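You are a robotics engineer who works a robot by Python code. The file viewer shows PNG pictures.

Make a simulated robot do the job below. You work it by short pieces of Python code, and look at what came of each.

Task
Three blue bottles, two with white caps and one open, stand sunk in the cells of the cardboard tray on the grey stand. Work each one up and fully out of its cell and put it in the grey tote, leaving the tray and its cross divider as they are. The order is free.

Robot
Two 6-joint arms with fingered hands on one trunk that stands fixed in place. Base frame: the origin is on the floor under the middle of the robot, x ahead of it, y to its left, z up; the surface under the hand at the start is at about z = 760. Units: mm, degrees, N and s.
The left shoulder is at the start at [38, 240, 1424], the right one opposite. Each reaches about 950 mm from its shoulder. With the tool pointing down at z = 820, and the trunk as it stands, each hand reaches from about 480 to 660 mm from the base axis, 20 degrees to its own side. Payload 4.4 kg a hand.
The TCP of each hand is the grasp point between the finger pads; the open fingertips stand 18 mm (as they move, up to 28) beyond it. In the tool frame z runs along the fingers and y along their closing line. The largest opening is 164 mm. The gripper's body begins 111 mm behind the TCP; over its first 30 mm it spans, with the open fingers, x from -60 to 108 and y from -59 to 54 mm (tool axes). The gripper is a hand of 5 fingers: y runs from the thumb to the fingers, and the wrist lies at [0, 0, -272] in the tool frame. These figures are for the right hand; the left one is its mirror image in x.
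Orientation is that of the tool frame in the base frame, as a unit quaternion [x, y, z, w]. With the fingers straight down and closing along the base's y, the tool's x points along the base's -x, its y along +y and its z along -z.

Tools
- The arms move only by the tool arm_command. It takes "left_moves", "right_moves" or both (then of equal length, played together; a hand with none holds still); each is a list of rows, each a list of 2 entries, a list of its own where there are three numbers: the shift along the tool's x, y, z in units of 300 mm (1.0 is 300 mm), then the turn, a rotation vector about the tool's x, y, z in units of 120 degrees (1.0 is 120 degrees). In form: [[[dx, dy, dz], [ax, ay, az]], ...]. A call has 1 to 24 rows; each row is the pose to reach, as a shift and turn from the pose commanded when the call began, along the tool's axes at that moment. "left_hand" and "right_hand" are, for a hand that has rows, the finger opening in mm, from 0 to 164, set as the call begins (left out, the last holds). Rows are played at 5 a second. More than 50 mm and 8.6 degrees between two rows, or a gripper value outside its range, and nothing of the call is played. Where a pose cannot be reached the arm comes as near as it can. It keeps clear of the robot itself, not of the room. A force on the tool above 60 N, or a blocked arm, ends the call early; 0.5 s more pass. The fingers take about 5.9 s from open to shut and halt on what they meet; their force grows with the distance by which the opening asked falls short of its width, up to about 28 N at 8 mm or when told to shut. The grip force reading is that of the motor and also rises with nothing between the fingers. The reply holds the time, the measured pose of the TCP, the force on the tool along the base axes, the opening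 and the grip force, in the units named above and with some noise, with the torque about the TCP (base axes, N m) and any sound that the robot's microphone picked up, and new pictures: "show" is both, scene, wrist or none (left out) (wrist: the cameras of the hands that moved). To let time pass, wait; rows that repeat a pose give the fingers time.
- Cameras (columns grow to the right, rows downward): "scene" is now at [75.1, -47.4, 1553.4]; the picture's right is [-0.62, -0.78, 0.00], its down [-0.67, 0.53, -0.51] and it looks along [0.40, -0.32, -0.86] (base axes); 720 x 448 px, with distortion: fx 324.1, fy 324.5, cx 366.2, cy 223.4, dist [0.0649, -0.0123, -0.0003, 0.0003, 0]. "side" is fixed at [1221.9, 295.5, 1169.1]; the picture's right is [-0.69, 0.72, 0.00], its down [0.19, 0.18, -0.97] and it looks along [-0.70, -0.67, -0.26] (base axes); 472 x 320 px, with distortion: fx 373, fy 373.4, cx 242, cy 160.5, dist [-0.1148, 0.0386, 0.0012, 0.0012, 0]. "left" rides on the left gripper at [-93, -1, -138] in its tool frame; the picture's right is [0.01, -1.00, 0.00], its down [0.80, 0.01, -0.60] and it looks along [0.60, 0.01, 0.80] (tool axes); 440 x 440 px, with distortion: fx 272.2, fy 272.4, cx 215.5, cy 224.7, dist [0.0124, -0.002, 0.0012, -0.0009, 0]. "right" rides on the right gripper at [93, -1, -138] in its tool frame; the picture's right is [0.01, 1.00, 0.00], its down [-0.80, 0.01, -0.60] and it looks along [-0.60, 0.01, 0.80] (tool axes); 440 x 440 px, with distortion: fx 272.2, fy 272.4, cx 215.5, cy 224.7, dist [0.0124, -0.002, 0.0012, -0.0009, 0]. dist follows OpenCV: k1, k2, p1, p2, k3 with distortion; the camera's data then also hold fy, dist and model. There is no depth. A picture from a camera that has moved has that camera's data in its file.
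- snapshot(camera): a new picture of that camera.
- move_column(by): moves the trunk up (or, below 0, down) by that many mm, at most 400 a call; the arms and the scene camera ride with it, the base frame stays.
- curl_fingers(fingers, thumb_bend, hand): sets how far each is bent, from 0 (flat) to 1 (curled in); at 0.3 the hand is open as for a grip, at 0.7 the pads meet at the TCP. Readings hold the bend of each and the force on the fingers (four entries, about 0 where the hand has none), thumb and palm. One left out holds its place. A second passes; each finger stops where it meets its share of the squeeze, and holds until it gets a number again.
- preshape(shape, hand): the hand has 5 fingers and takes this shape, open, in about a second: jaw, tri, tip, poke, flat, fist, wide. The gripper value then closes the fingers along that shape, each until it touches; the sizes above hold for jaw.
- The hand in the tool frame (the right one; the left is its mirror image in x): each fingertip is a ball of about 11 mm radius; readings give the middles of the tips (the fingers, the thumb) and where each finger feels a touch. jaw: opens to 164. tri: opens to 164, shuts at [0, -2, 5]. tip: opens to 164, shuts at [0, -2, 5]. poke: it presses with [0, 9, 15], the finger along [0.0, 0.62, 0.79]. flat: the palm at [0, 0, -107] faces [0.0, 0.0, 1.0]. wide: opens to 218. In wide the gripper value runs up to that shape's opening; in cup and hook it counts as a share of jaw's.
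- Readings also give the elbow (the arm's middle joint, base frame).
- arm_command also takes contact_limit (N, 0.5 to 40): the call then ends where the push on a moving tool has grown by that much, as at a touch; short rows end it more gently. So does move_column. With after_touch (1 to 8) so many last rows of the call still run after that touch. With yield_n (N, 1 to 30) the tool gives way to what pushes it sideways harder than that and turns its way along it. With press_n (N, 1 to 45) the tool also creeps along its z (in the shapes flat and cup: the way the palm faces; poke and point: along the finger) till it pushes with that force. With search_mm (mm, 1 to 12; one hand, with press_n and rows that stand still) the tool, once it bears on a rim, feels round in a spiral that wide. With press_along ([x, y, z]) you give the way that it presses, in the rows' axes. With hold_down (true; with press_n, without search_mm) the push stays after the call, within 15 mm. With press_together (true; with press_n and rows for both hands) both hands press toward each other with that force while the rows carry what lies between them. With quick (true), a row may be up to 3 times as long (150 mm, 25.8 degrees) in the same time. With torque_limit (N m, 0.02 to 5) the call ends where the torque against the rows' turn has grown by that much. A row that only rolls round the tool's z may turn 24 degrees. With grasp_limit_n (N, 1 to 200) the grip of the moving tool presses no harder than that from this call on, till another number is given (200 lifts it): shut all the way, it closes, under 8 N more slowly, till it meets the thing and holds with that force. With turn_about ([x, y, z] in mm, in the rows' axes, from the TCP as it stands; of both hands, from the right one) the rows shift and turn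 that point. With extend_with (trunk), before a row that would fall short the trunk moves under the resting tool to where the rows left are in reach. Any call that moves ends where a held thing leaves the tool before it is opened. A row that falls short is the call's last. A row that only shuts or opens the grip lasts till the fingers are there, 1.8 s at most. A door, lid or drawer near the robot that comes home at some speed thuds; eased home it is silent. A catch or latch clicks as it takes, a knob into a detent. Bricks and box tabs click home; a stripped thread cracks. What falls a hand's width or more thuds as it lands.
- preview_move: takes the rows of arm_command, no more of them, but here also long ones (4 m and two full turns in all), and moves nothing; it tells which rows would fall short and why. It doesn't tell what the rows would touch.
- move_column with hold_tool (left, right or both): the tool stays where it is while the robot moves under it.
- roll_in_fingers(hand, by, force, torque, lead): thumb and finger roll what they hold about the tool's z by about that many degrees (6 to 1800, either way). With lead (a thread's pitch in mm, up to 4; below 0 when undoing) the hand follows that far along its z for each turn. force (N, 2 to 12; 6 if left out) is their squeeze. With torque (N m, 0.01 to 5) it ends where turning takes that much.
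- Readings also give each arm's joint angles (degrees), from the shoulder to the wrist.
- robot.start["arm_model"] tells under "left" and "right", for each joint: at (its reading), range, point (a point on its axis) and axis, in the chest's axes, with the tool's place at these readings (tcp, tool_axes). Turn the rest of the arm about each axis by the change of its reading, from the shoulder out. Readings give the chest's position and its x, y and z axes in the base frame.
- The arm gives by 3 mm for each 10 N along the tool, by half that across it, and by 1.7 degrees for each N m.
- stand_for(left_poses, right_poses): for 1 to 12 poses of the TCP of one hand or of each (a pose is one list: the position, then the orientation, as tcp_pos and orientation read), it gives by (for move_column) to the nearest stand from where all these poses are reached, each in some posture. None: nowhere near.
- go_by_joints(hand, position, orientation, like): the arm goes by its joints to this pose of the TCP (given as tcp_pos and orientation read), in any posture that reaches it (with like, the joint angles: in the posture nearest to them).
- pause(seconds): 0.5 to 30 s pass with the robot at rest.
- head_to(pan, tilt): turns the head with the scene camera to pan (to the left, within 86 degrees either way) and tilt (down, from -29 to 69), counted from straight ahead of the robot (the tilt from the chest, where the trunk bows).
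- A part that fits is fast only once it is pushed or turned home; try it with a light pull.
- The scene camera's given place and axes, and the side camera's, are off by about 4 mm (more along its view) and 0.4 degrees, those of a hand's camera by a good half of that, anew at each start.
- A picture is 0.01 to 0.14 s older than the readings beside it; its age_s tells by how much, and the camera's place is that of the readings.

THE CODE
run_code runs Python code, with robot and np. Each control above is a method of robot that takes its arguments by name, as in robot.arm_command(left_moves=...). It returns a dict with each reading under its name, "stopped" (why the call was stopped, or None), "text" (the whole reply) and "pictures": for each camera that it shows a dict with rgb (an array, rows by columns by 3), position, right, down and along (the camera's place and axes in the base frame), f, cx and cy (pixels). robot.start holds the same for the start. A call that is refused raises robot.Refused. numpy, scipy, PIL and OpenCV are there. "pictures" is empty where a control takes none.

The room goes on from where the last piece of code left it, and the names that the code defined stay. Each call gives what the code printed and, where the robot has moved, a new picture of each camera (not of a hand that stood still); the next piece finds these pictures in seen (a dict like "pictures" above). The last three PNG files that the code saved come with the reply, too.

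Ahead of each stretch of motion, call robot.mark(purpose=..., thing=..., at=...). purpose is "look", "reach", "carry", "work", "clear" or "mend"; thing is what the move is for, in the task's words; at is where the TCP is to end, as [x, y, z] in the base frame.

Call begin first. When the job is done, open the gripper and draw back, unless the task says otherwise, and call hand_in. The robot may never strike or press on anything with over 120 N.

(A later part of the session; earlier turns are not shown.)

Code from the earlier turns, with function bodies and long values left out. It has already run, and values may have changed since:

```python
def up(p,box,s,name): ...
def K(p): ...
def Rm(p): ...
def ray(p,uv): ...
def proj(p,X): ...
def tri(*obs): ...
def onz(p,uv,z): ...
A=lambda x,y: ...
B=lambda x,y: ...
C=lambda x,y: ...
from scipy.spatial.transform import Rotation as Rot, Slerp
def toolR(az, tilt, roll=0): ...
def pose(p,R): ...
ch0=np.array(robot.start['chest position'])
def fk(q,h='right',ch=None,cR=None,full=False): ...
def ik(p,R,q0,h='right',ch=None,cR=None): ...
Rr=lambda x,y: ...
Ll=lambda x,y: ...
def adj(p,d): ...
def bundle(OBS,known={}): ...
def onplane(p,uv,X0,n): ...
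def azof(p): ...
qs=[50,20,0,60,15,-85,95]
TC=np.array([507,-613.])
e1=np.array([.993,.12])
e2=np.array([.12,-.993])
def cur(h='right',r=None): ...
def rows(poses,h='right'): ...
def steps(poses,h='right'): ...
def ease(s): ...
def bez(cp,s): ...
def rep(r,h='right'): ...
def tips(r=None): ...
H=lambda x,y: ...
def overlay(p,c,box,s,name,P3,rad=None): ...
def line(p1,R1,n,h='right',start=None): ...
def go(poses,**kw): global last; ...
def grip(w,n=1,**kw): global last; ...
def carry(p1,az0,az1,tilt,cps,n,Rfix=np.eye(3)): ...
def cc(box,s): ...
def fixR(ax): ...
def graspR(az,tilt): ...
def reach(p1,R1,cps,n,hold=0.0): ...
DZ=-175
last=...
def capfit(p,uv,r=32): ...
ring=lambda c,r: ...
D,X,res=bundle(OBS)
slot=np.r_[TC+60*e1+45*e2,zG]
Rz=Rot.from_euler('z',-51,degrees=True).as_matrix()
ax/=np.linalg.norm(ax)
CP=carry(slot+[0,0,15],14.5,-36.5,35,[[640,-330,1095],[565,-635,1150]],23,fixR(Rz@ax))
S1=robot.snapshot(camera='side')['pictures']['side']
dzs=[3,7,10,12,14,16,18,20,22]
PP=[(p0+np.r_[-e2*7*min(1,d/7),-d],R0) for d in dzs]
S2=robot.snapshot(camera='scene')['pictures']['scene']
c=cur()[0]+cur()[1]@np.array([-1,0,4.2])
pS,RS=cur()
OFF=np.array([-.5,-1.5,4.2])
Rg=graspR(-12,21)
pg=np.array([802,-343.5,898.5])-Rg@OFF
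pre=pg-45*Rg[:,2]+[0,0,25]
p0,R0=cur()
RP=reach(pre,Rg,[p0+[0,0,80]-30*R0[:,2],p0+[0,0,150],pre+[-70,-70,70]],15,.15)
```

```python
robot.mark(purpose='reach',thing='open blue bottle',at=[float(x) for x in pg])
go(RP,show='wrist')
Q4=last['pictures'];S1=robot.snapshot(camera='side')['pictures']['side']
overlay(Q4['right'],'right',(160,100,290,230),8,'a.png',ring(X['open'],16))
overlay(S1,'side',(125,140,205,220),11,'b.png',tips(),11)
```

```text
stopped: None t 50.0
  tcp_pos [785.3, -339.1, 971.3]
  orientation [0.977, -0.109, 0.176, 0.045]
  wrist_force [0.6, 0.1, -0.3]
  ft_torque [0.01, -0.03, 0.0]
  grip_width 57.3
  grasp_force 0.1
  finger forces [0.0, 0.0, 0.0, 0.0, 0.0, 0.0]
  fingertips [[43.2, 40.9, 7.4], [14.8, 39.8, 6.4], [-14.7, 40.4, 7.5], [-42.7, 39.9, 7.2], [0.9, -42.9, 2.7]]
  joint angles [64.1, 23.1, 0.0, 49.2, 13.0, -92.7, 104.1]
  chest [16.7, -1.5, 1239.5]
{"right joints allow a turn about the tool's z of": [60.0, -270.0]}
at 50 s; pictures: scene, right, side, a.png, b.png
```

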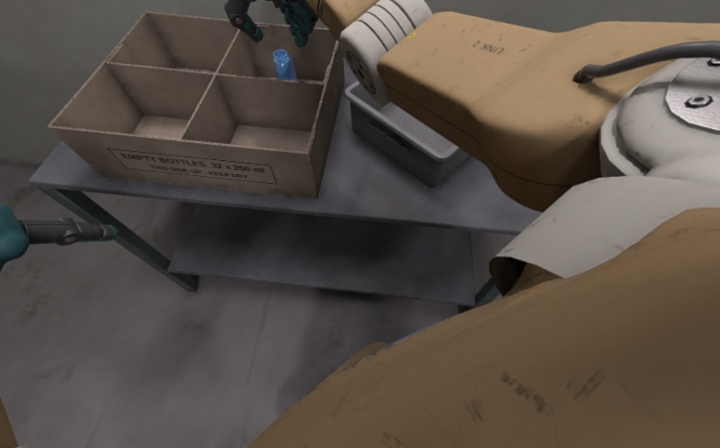

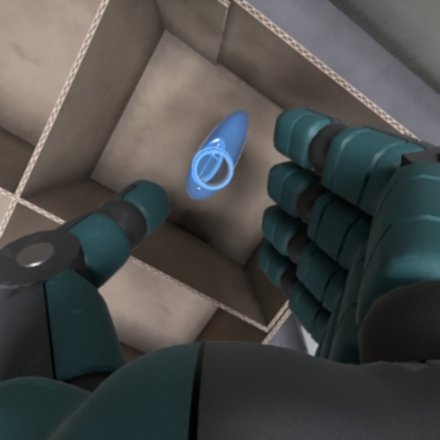

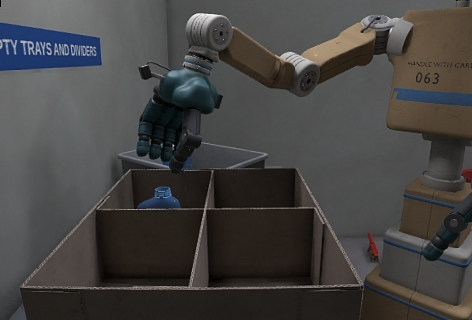

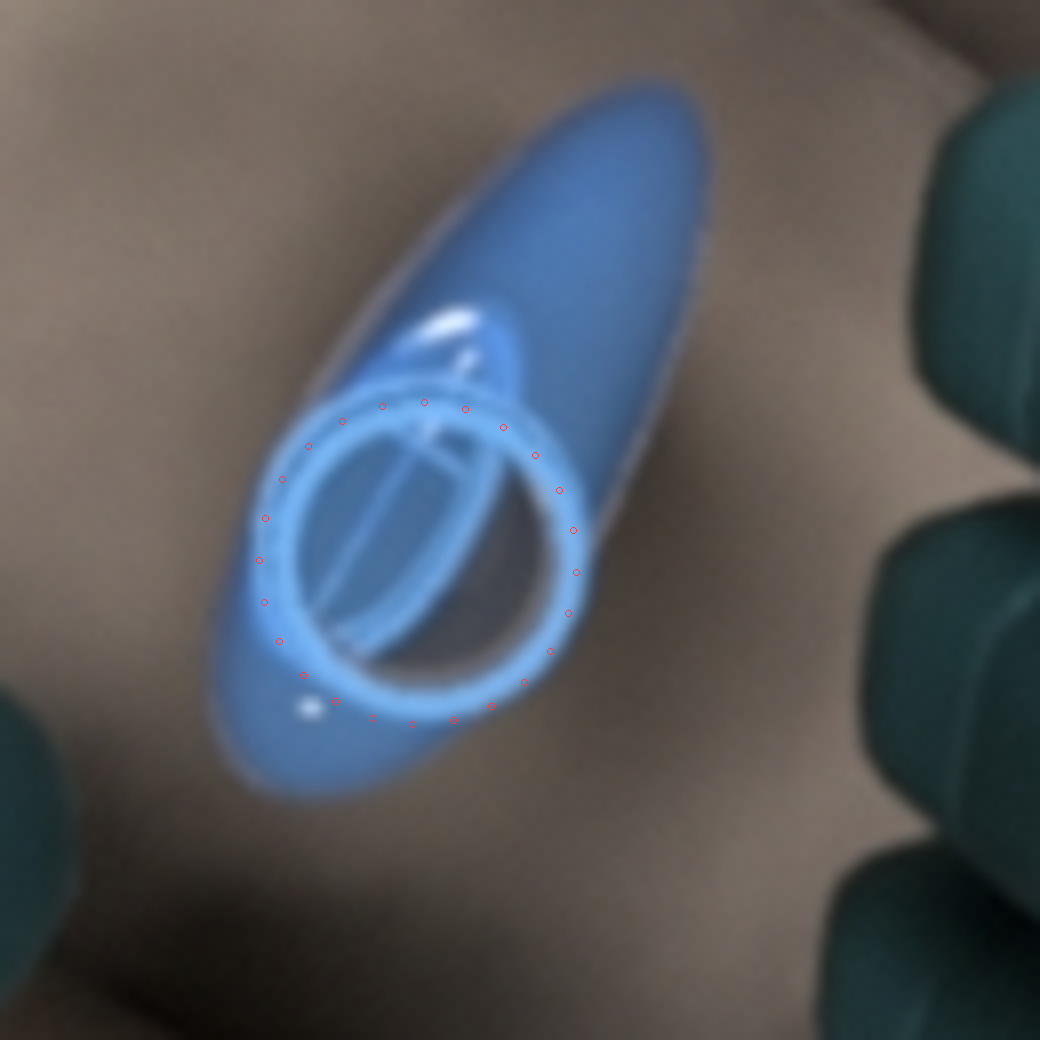

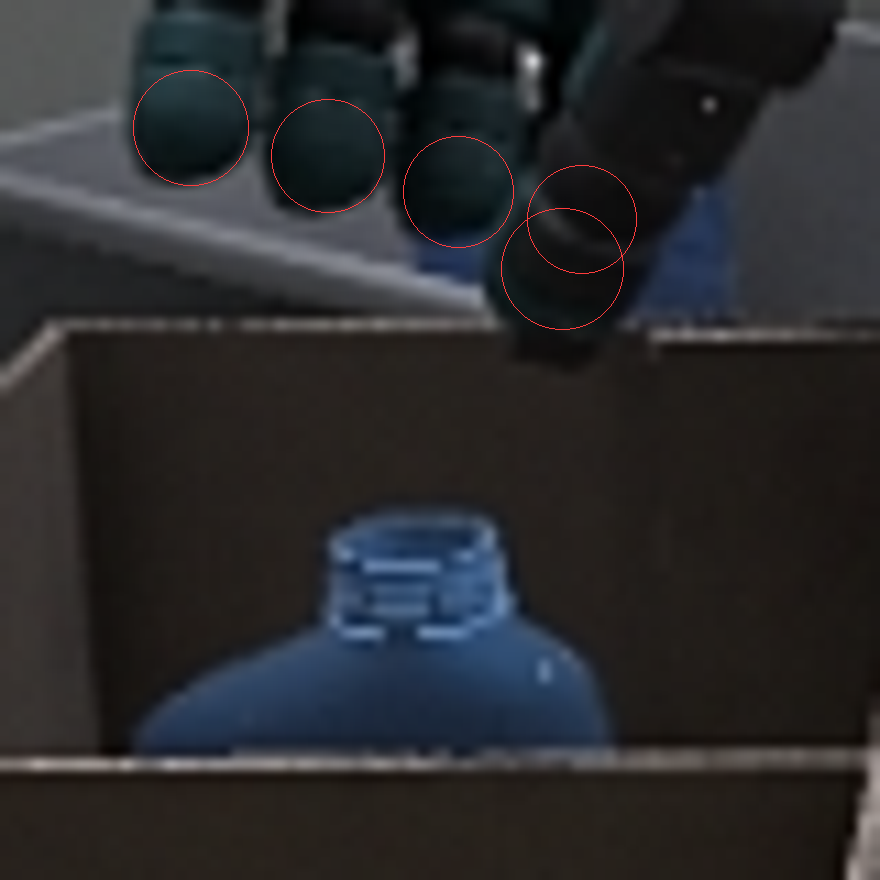

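```python
cam=adj(Q4['right'],D['right'])
c3=onz(cam,cc((160,100),8)(427,562),905.5)
p0,R0=cur()
o,d=ray(cam,(218.8,205.0));o=R0.T@(o-p0);d=R0.T@d;OFF=o+d*(4.2-o[2])/d[2]
print(c3,OFF)
assert np.linalg.norm(OFF[:2])<4
pg=np.r_[c3[:2],898.3]-Rg@OFF
go(line(pg+[-1.3,.3,.8],Rg,7),right_hand=50,show='wrist')
print(pg,cur()[0]-pg)
up(last['pictures']['right'],(90,90,350,320),4,'a.png')
up(robot.snapshot(camera='side')['pictures']['side'],(125,150,205,230),11,'c.png')
up(robot.snapshot(camera='scene')['pictures']['scene'],(240,10,330,100),10,'b.png')
```

```text
[ 803.  -344.   905.5] [1.16 1.35 4.2 ]
stopped: None t 52.4
  tcp_pos [800.8, -342.6, 901.2]
  orientation [0.977, -0.109, 0.177, 0.048]
  wrist_force [0.0, 0.3, 0.8]
  ft_torque [-0.02, 0.04, 0.01]
  grip_width 49.7
  grasp_force 0.1
  finger forces [0.0, 0.1, 0.1, 0.1, 0.0, 0.1]
  fingertips [[43.1, 36.4, 6.6], [14.3, 36.5, 7.6], [-13.9, 36.7, 7.5], [-43.6, 37.0, 6.5], [0.5, -39.2, 3.2]]
  joint angles [64.0, 21.1, 0.0, 37.6, 11.4, -80.6, 103.1]
  chest [16.7, -1.6, 1239.5]
{"right joints allow a turn about the tool's z of": [70.0, -270.0]}
[ 800.83 -341.93  901.73] [-0.03 -0.67 -0.53]
at 52 s; pictures: scene, right, side, a.png, c.png, b.png
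```

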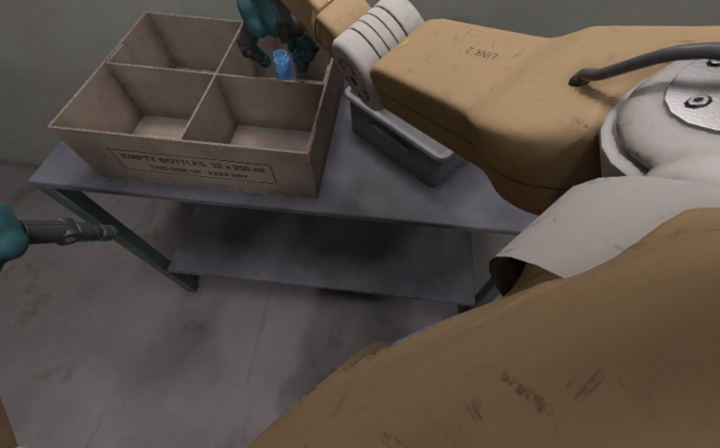

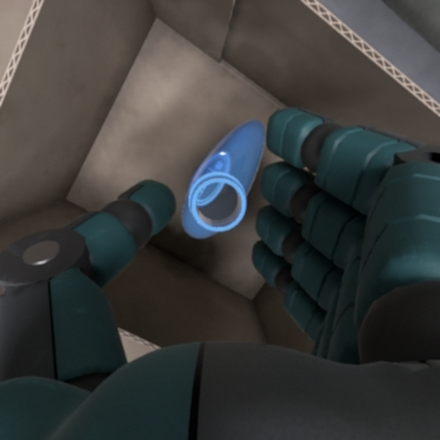

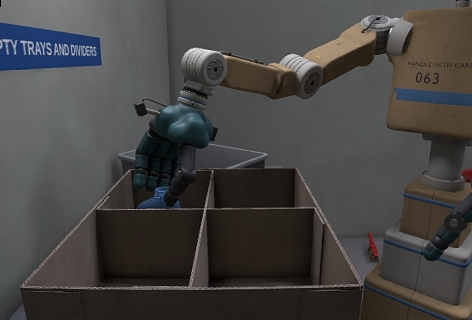

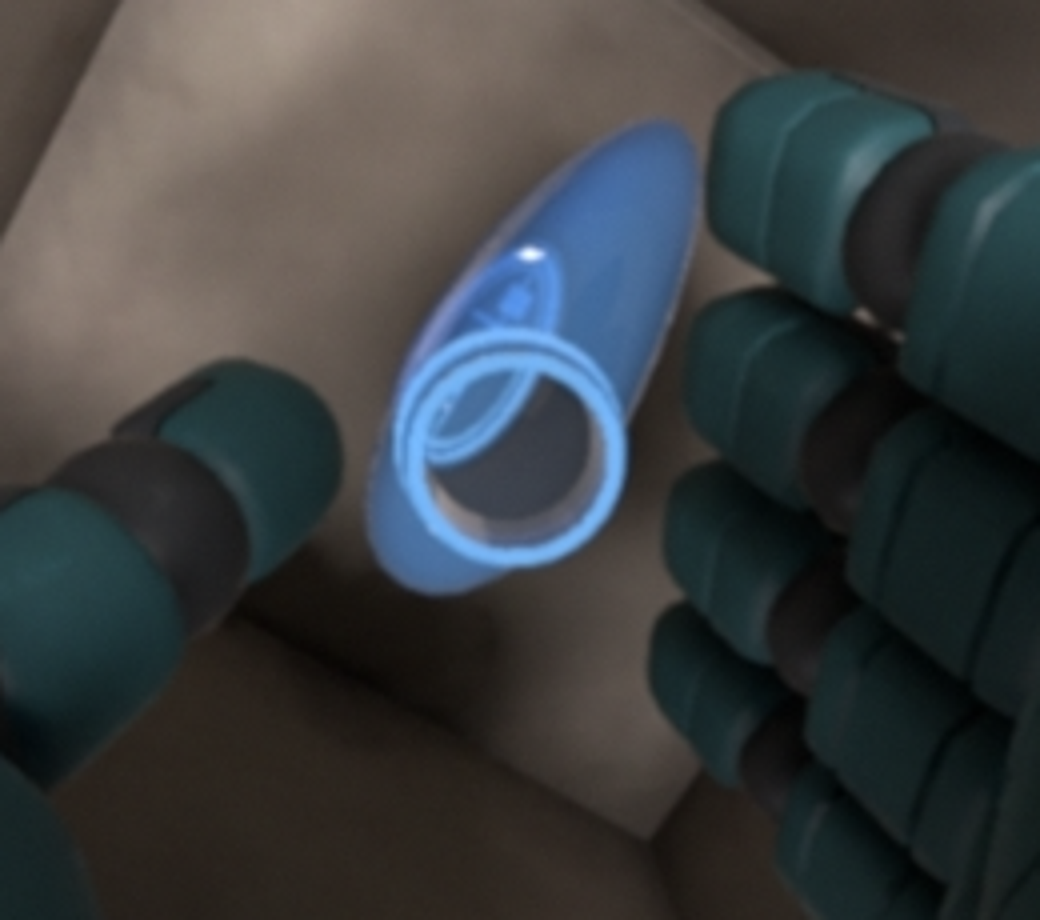

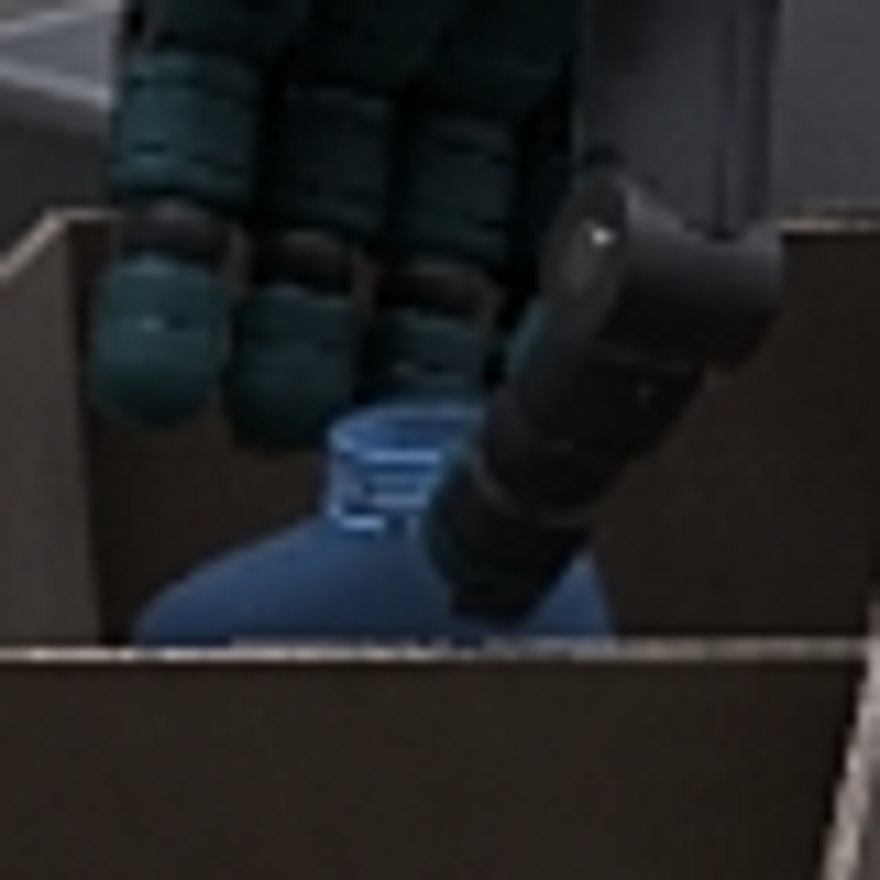

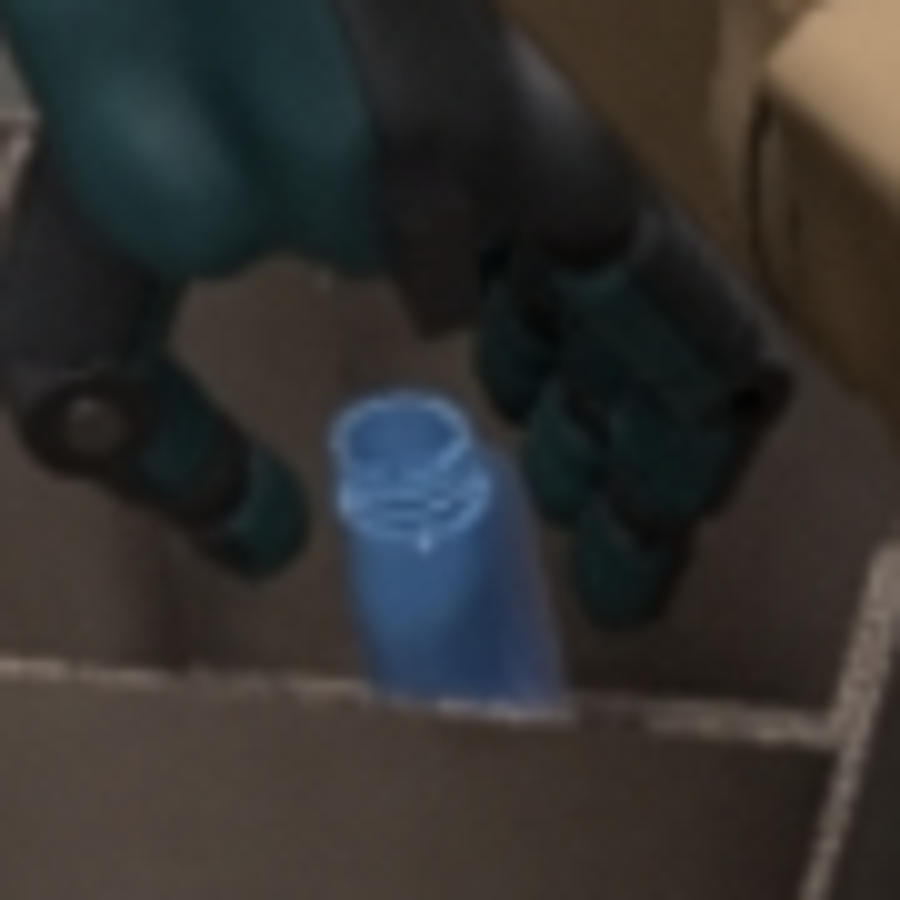

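```python
p0,R0=cur()
go([(p0+[1.2,-.3,0],R0)]*10,right_hand=0,grasp_limit_n=16,show='wrist')
up(last['pictures']['right'],(90,90,350,320),4,'a.png')
up(robot.snapshot(camera='side')['pictures']['side'],(125,150,205,230),11,'c.png')
up(robot.snapshot(camera='scene')['pictures']['scene'],(240,10,330,100),10,'b.png')
```

```text
stopped: None t 54.6
  tcp_pos [801.5, -342.8, 903.0]
  orientation [0.977, -0.108, 0.177, 0.048]
  wrist_force [-0.1, -0.5, 1.0]
  ft_torque [-0.01, 0.01, -0.03]
  grip_width 23.7
  grasp_force 0.0
  finger forces [0.1, 0.3, 2.3, 0.0, 2.0, 0.0]
  fingertips [[42.8, 18.7, 6.5], [15.1, 19.1, 7.1], [-13.9, 18.8, 6.7], [-43.1, 17.4, 6.0], [0.2, -32.0, 2.9]]
  joint angles [64.7, 21.1, 0.0, 36.4, 11.4, -80.2, 102.9]
  chest [16.4, -1.5, 1239.6]
{'left_mean force': [-0.2, -0.26, 0.03], 'right_mean force': [0.11, -0.34, 0.64], 'right_touch': [None, [8.3, 10.0, 4.9], [-11.2, 10.0, 8.0], None, [0.3, -18.3, 4.4]], "right joints allow a turn about the tool's z of": [70.0, -270.0]}
at 55 s; pictures: scene, right, side, a.png, c.png, b.png
```

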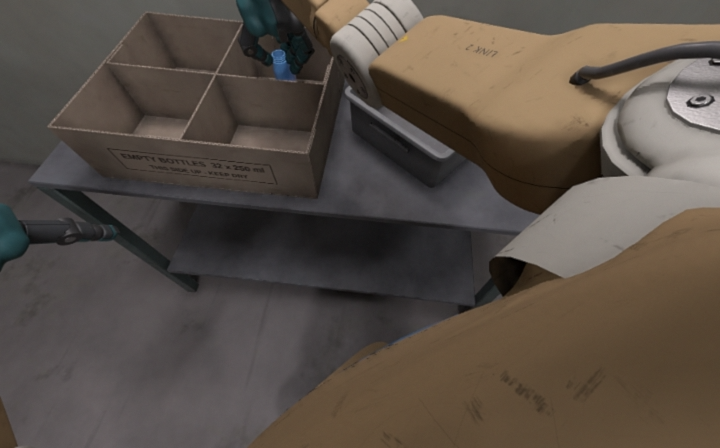

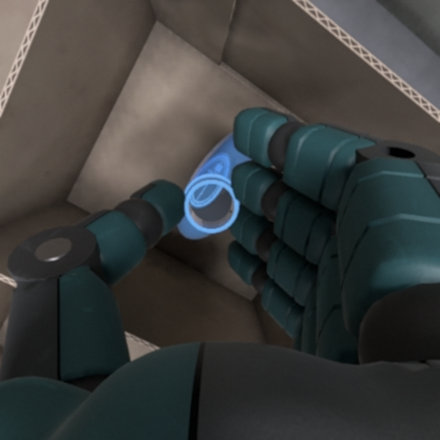

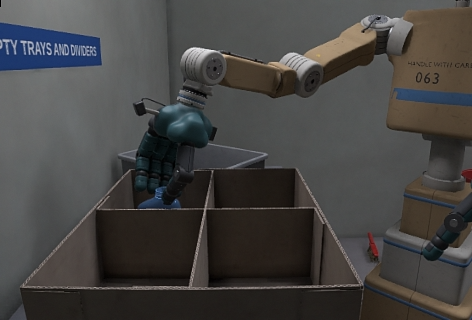

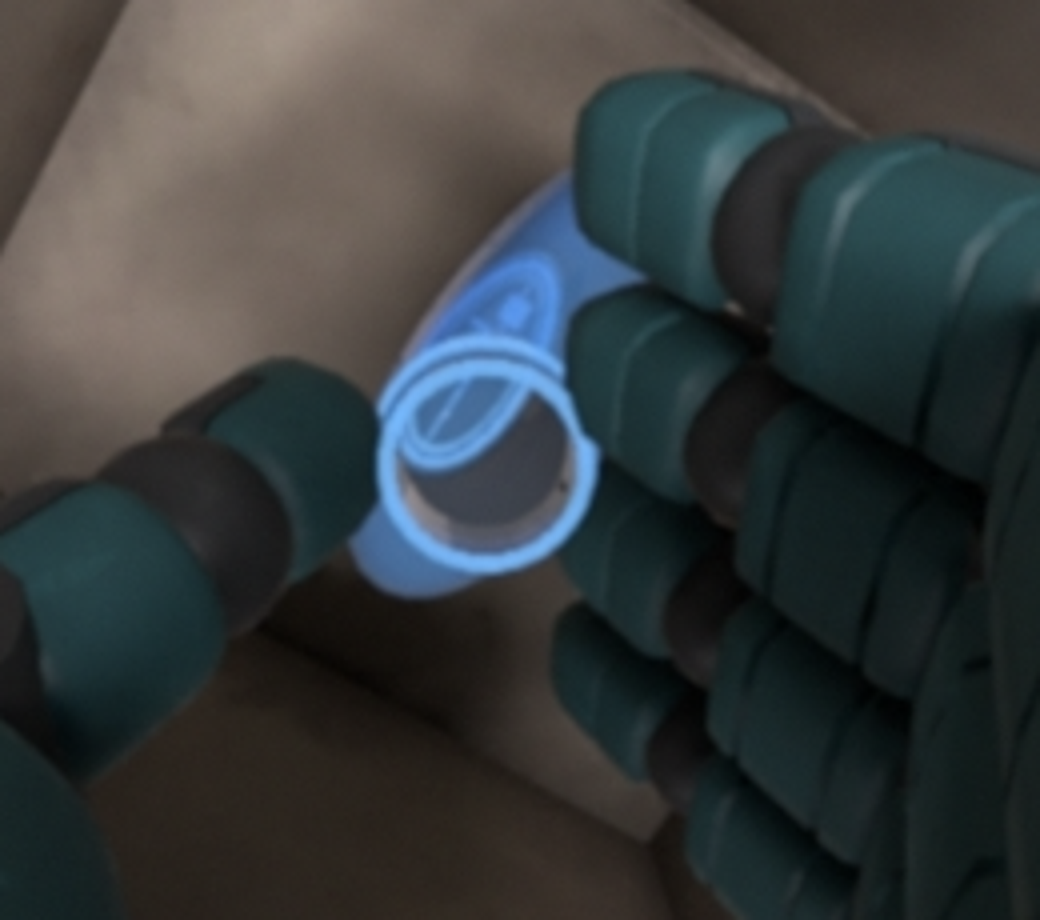

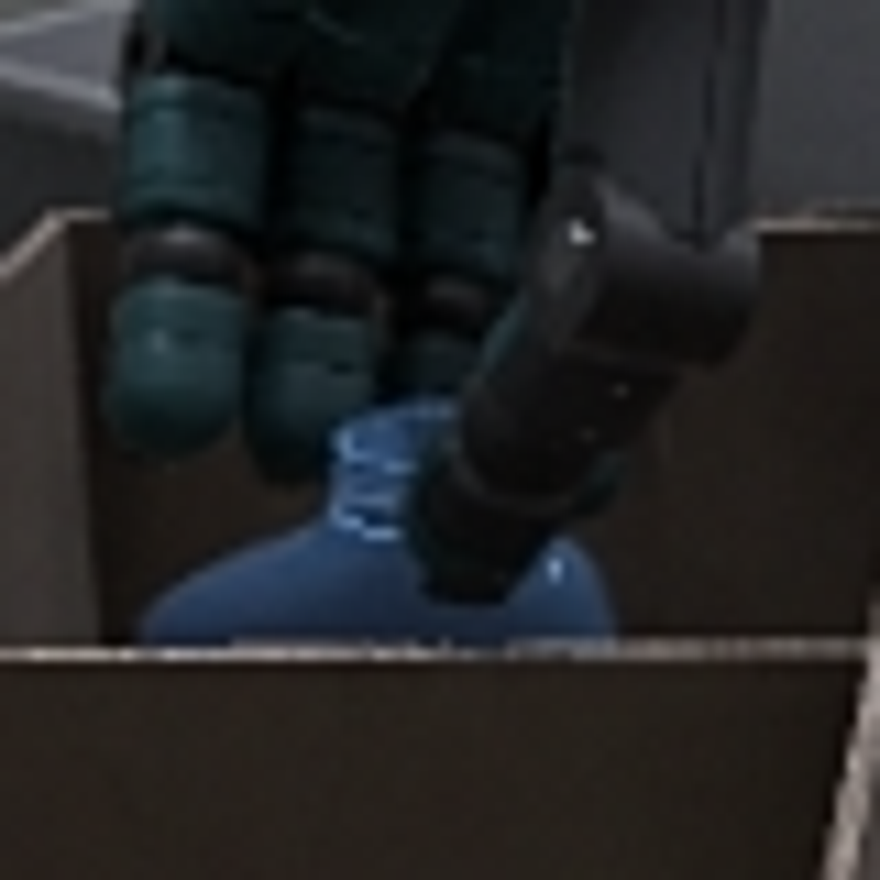

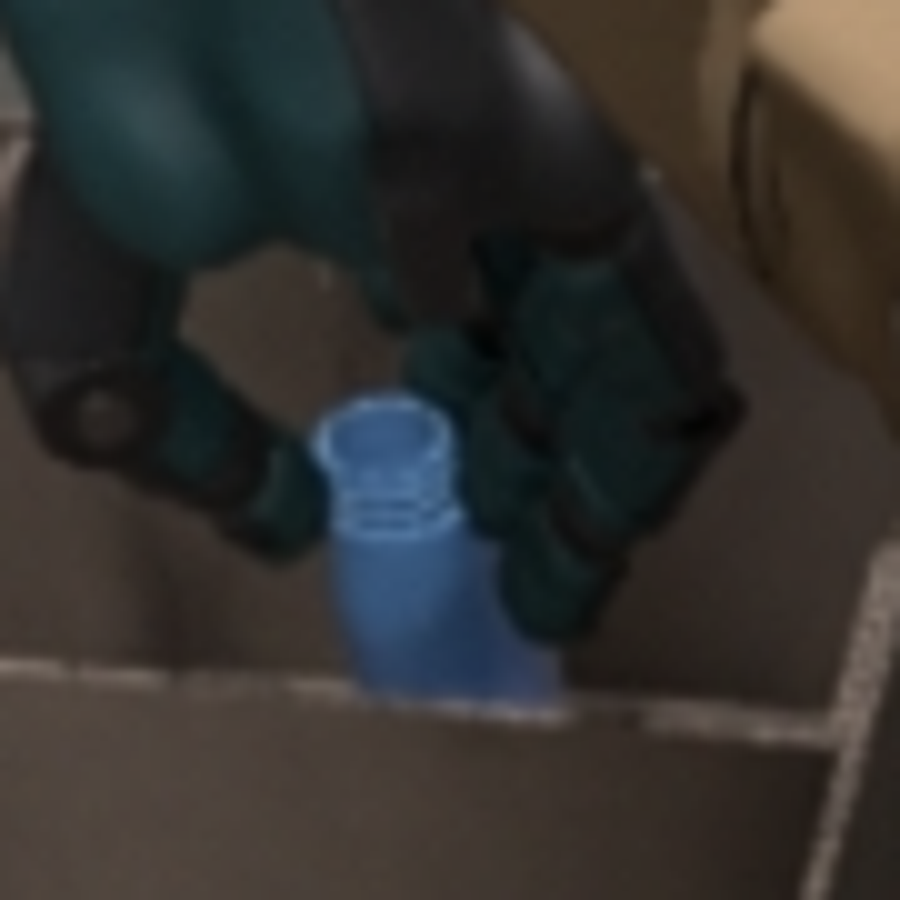

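```python
r=robot.snapshot(camera='right')
if 'right_finger forces' not in r: r=robot.pause(seconds=0.5)
last=r;rep(last)
```

```text
stopped: None t 55.1
  tcp_pos [801.5, -342.7, 903.2]
  orientation [0.977, -0.108, 0.177, 0.048]
  wrist_force [0.4, -0.5, 1.6]
  ft_torque [0.0, 0.06, 0.0]
  grip_width 23.0
  grasp_force 0.1
  finger forces [0.0, 0.3, 2.2, 0.0, 1.8, 0.0]
  fingertips [[42.7, 18.6, 7.4], [14.1, 17.7, 7.8], [-14.1, 18.4, 6.5], [-43.1, 17.4, 6.0], [-0.4, -33.0, 3.8]]
  joint angles [64.7, 21.1, 0.0, 36.4, 11.4, -80.2, 102.9]
  chest [16.4, -1.5, 1239.6]
{'left_mean force': [0.28, -0.25, -0.1], 'right_mean force': [0.21, -0.03, 1.95], 'right_touch': [None, [9.2, 9.5, 4.7], [-11.6, 9.0, 8.3], None, [0.2, -19.7, 3.7]]}
at 55 s; pictures: scene, side
```

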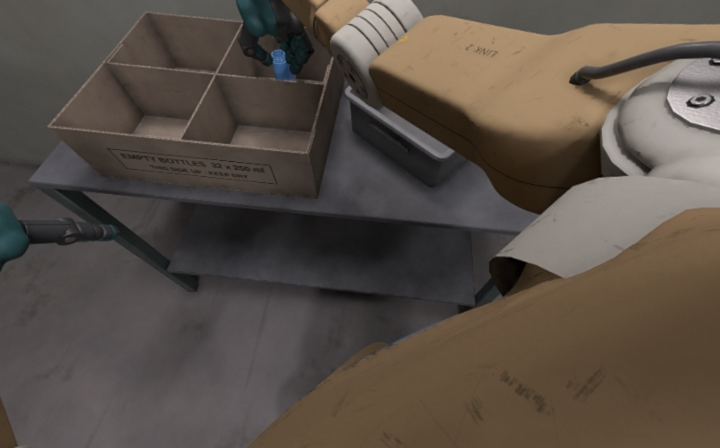

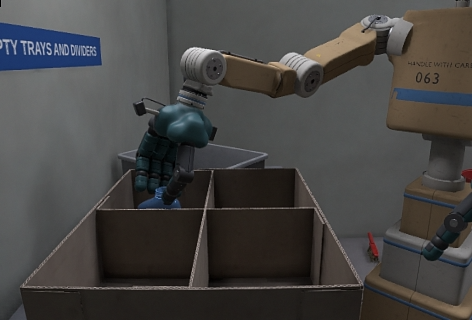

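```python
p0,R0=cur()
go([(p0+[0,0,.8],R0)]*5,right_hand=13,grasp_limit_n=16,show='wrist')
up(last['pictures']['right'],(90,90,350,320),4,'a.png')
```

```text
stopped: None t 56.5
  tcp_pos [800.9, -342.1, 903.4]
  orientation [0.977, -0.109, 0.177, 0.047]
  wrist_force [1.1, -0.4, 0.8]
  ft_torque [0.0, 0.0, 0.02]
  grip_width 22.0
  grasp_force 16.4
  finger forces [0.0, 3.3, 12.1, 0.0, 15.5, 0.1]
  fingertips [[43.2, 16.1, 7.3], [14.7, 16.8, 7.1], [-14.2, 16.9, 7.3], [-43.3, 16.3, 7.6], [0.2, -30.2, 3.7]]
  joint angles [64.4, 21.1, 0.0, 37.0, 11.5, -80.5, 103.0]
  chest [16.7, -1.6, 1239.5]
{'left_mean force': [-0.2, 0.19, 0.0], 'right_mean force': [0.09, -0.14, 0.16], 'right_touch': [None, [7.9, 10.7, 4.5], [-10.7, 9.0, 7.0], None, [-1.7, -19.2, 3.6]], "right joints allow a turn about the tool's z of": [70.0, -270.0]}
at 57 s; pictures: scene, side, a.png
```

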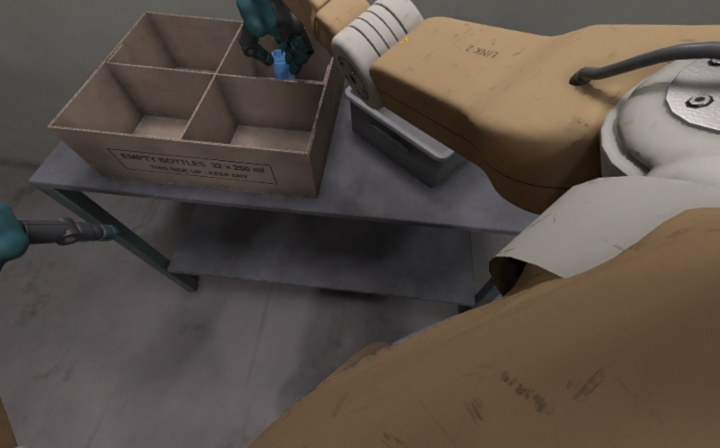

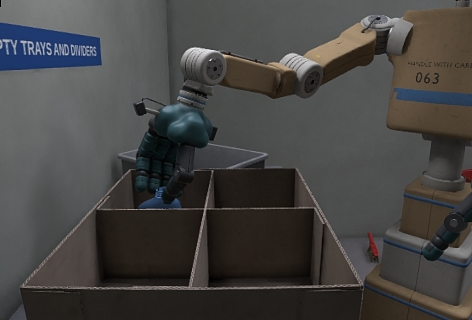

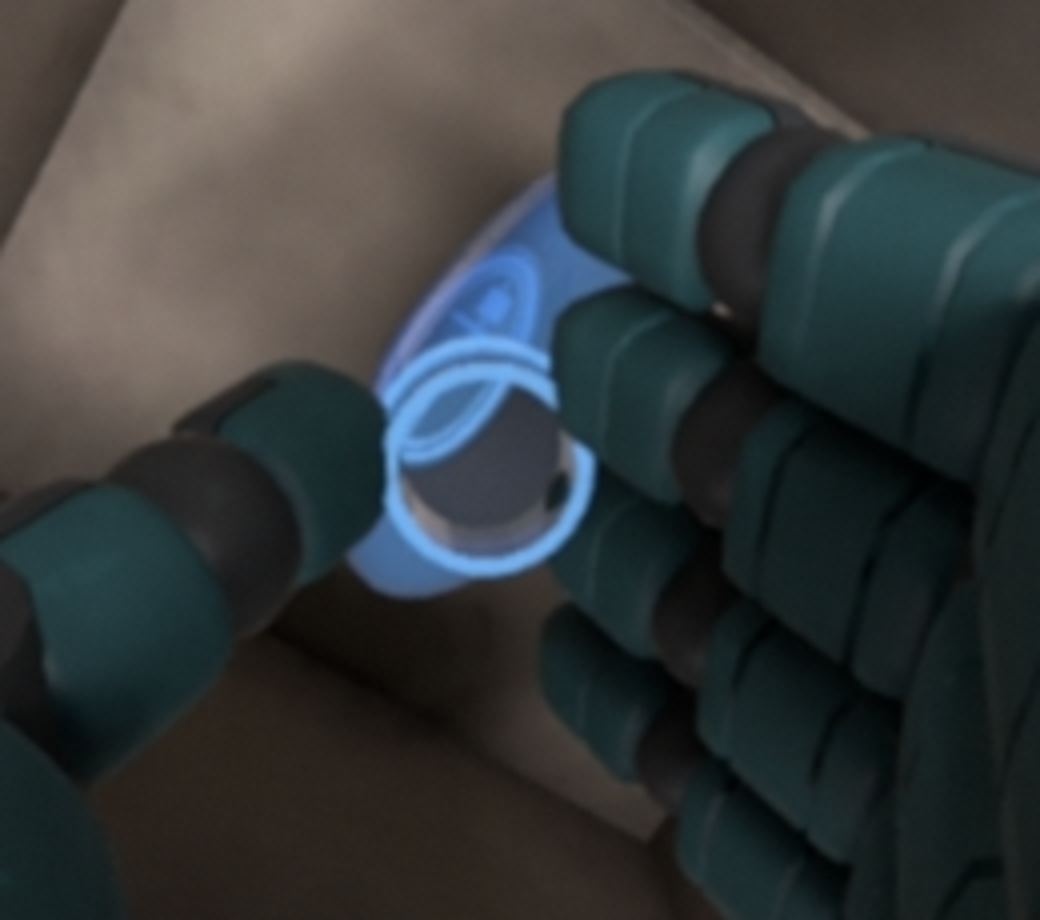

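```python
pG,RG=cur();zG=pG[2]
slot=np.r_[TC-15*e1-85*e2,zG];print(slot)
robot.mark(purpose='carry',thing='open blue bottle',at=[float(x) for x in slot])
go(line(pG+[0,0,180],RG,9),show='wrist')
Q5=last['pictures']
up(last['pictures']['right'],(150,110,290,250),7,'a.png')
S1=robot.snapshot(camera='side')['pictures']['side'];S2=robot.snapshot(camera='scene')['pictures']['scene']
up(S1,(105,85,215,205),8,'c.png');up(S2,(220,0,320,90),9,'b.png')
```

```text
[ 481.91 -530.39  903.4 ]
stopped: None t 58.8
  tcp_pos [799.6, -341.5, 1083.5]
  orientation [0.977, -0.108, 0.177, 0.047]
  wrist_force [1.0, 0.5, 0.3]
  ft_torque [-0.01, 0.04, 0.02]
  grip_width 22.0
  grasp_force 16.4
  finger forces [0.2, 3.2, 12.0, 0.0, 15.5, 0.0]
  fingertips [[43.2, 16.1, 7.3], [14.7, 16.8, 7.1], [-14.2, 16.9, 7.3], [-43.3, 16.3, 7.6], [0.2, -30.2, 3.7]]
  joint angles [77.6, 26.0, 0.0, 39.7, 13.4, -97.0, 101.8]
  chest [16.9, -1.5, 1239.5]
{'right_touch': [None, [8.7, 10.2, 4.2], [-10.6, 8.7, 6.6], None, [-1.2, -19.3, 2.9]], "right joints allow a turn about the tool's z of": [70.0, -270.0]}
at 59 s; pictures: scene, right, side, a.png, c.png, b.png
```

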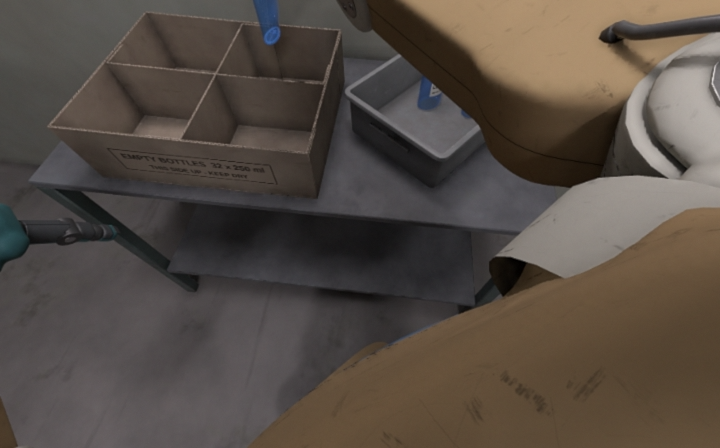

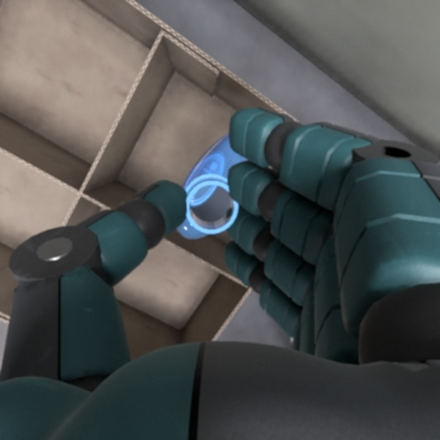

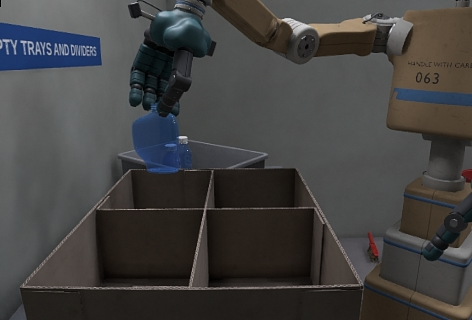

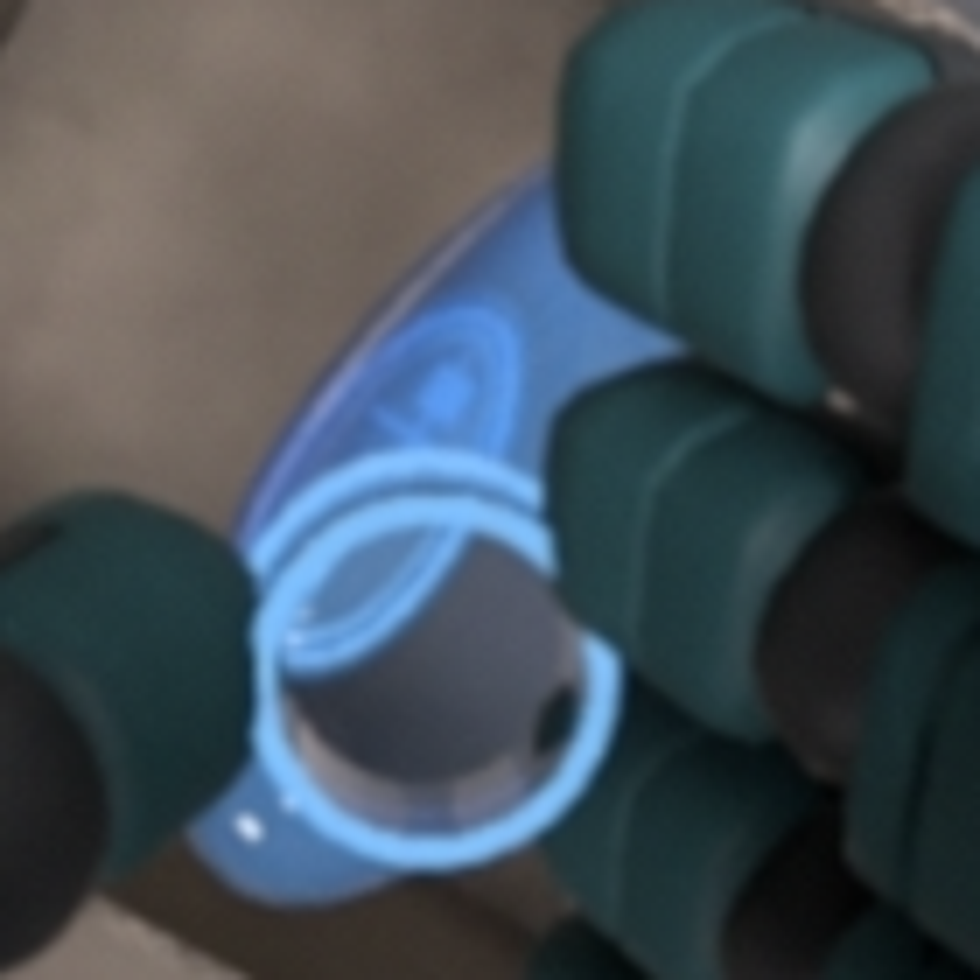

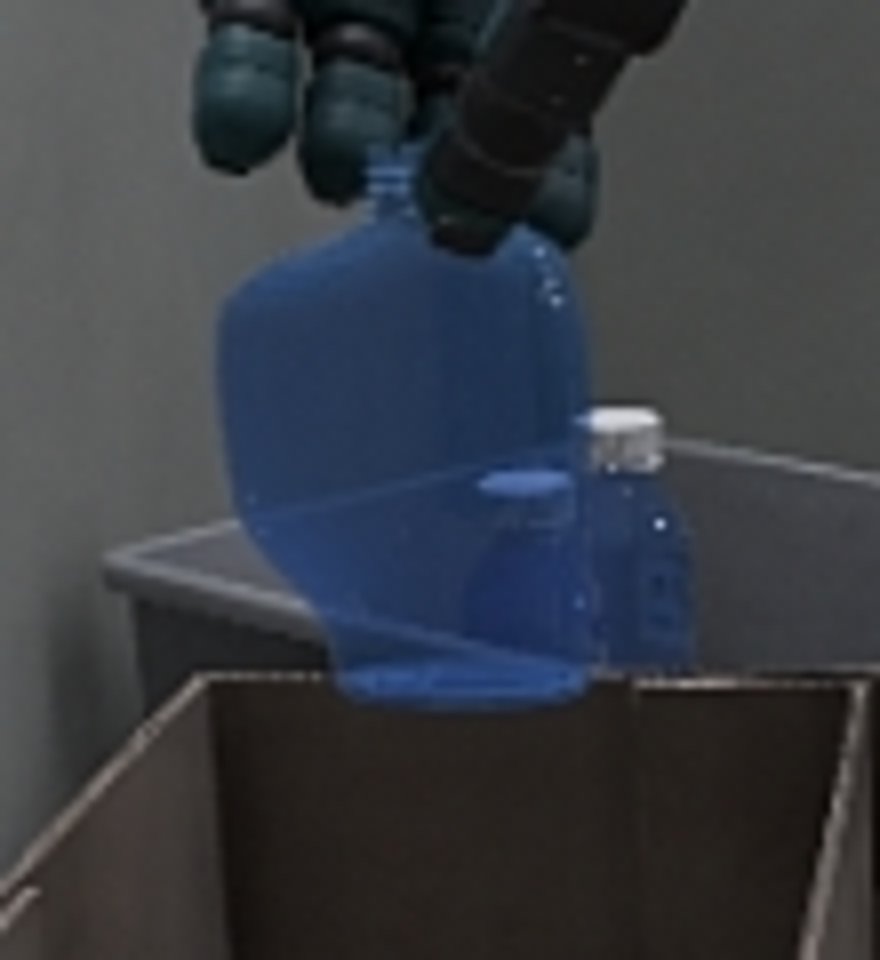

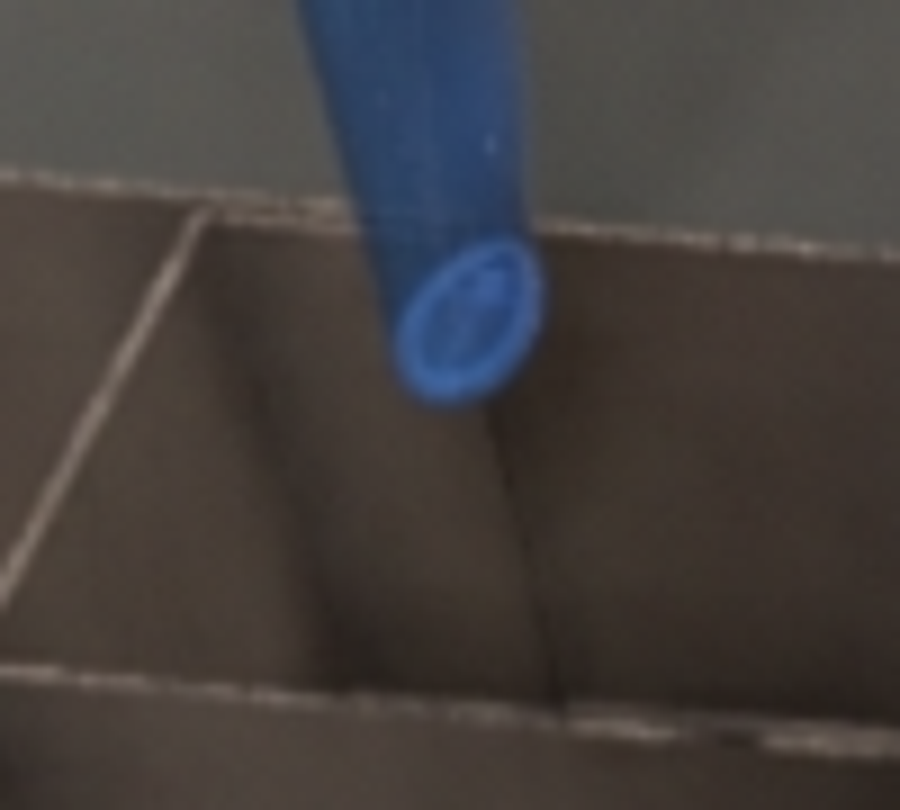

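```python
slot=np.r_[TC-10*e1-80*e2,zG]
CP=carry(slot+[0,0,14],-12,-33,21,[[580,-500,1085],[slot[0]-2,slot[1]-2,1135]],17)
for p,R in CP: print(p,(p[:2]-TC)@e1//1,(p[:2]-TC)@e2//1,'bottom',(p[2]-138)//1)
print(steps(CP),robot.preview_move(right_moves=rows(CP))['text'])
```

```text
[ 793.69 -345.76 1083.55] 316.0 -231.0 bottom 945.0
[ 779.29 -356.07 1083.77] 301.0 -223.0 bottom 945.0
[ 756.35 -372.3  1084.39] 276.0 -210.0 bottom 946.0
[ 726.43 -393.08 1085.57] 244.0 -193.0 bottom 947.0
[ 696.3  -413.54 1087.02] 211.0 -176.0 bottom 949.0
[ 665.93 -433.63 1088.46] 179.0 -160.0 bottom 950.0
[ 635.28 -453.32 1089.41] 146.0 -144.0 bottom 951.0
[ 604.31 -472.53 1089.  ] 113.0 -128.0 bottom 951.0
[ 573.13 -491.05 1085.58] 80.0 -114.0 bottom 947.0
[ 542.62 -508.2  1075.79] 47.0 -100.0 bottom 937.0
[ 516.48 -521.88 1054.87] 20.0 -90.0 bottom 916.0
[ 499.82 -529.86 1023.7 ] 2.0 -84.0 bottom 885.0
[ 491.51 -533.45  988.46] -6.0 -81.0 bottom 850.0
[ 488.44 -534.59  958.68] -10.0 -81.0 bottom 820.0
[ 487.56 -534.83  936.84] -10.0 -80.0 bottom 798.0
[ 487.44 -534.8   923.07] -11.0 -80.0 bottom 785.0
[ 487.47 -534.76  917.4 ] -11.0 -81.0 bottom 779.0
(np.float64(36.44574563379328), np.float64(1.5656804733727885)) right hand would fall short: row 6, 7, 8, 9, 10, 11 (row 6: joint 5 at its end (1 is at the shoulder); short by 13.0 mm and 1.0 degrees; another posture of the arm reaches the last pose; with extend_with the robot looks for a place from which the rows are in reach)
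right fingertips at the last pose, as now bent (base frame): [[516.0, -573.0, 925.0], [493.0, -558.0, 915.0], [471.0, -545.0, 905.0], [449.0, -529.0, 894.0], [507.0, -512.0, 911.0]]
at 59 s; pictures: scene, side
```

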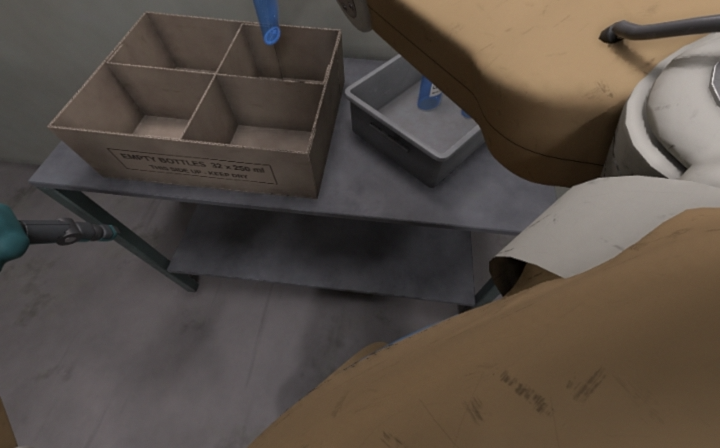

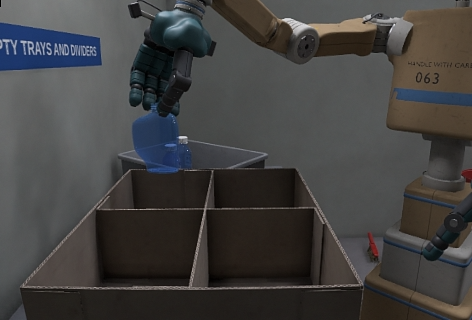

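```python
def mk(bump,cps):
    CP=carry(slot+[0,0,14],-12,-33,21,cps,17);n=len(CP);out=[]
    for i,(p,R) in enumerate(CP):
        b=bump*np.sin(np.pi*min(1,(i+1)/(n-2)))**2
        out.append((p,R@Rot.from_euler('y',b,degrees=True).as_matrix()))
    return out
cps=[[730,-500,1090],[600,-520,1060],[slot[0]-5,slot[1]+5,1090]]
for b in (0,4,8,12):
    CP=mk(b,cps);print(b,np.degrees(np.arccos(-CP[7][1][2,2])),steps(CP),robot.preview_move(right_moves=rows(CP))['text'][:170])
for p,R in CP: print(p,(p[:2]-TC)@e1//1,(p[:2]-TC)@e2//1,'tray',((p[:2]-[644.8,-359.4])@[.71,.704])//1,'bottom',(p[2]-138)//1)
```

```text
0 21.107571860013646 (np.float64(35.894843828669316), np.float64(1.5656804733727885)) every row is in reach
right fingertips at the last pose, as now bent (base frame): [[516.0, -573.0, 925.0], [493.0, -558.0, 915.0], [471.0, -545.0, 905.0], [449.0, -529.0
4 25.026380725180058 (np.float64(35.894843828669316), np.float64(1.8094929949378016)) every row is in reach
right fingertips at the last pose, as now bent (base frame): [[516.0, -573.0, 925.0], [493.0, -558.0, 915.0], [471.0, -545.0, 905.0], [449.0, -529.0
8 28.954826998375356 (np.float64(35.894843828669316), np.float64(2.337787056547651)) every row is in reach
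right fingertips at the last pose, as now bent (base frame): [[516.0, -573.0, 925.0], [493.0, -558.0, 915.0], [471.0, -545.0, 905.0], [449.0, -529.0
12 32.88944433460035 (np.float64(35.894843828669316), np.float64(3.0040482033636975)) every row is in reach
right fingertips at the last pose, as now bent (base frame): [[516.0, -573.0, 925.0], [493.0, -558.0, 915.0], [471.0, -545.0, 905.0], [449.0, -529.0
[ 796.65 -348.04 1083.75] 319.0 -229.0 tray 115.0 bottom 945.0
[ 788.91 -363.67 1084.18] 309.0 -214.0 tray 99.0 bottom 946.0
[ 774.9  -387.56 1084.36] 293.0 -192.0 tray 72.0 bottom 946.0
[ 753.48 -416.34 1083.73] 268.0 -166.0 tray 37.0 bottom 945.0
[ 728.47 -442.02 1082.22] 240.0 -144.0 tray 1.0 bottom 944.0
[ 700.27 -464.1  1079.91] 209.0 -125.0 tray -35.0 bottom 941.0
[ 669.56 -482.41 1076.79] 177.0 -111.0 tray -70.0 bottom 938.0
[ 637.11 -497.15 1072.57] 143.0 -100.0 tray -103.0 bottom 934.0
[ 603.67 -508.71 1066.52] 108.0 -92.0 tray -135.0 bottom 928.0
[ 570.17 -517.58 1057.2 ] 74.0 -88.0 tray -165.0 bottom 919.0
[ 538.36 -524.18 1042.08] 41.0 -85.0 tray -192.0 bottom 904.0
[ 512.08 -528.79 1018.32] 15.0 -84.0 tray -214.0 bottom 880.0
[ 495.63 -531.74  986.73] -2.0 -83.0 tray -228.0 bottom 848.0
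[ 489.23 -533.31  957.99] -9.0 -82.0 tray -233.0 bottom 819.0
[ 487.5  -534.15  936.54] -10.0 -81.0 tray -235.0 bottom 798.0
[ 487.36 -534.59  922.98] -11.0 -81.0 tray -236.0 bottom 784.0
[ 487.47 -534.76  917.4 ] -11.0 -81.0 tray -236.0 bottom 779.0
at 59 s; pictures: scene, side
```

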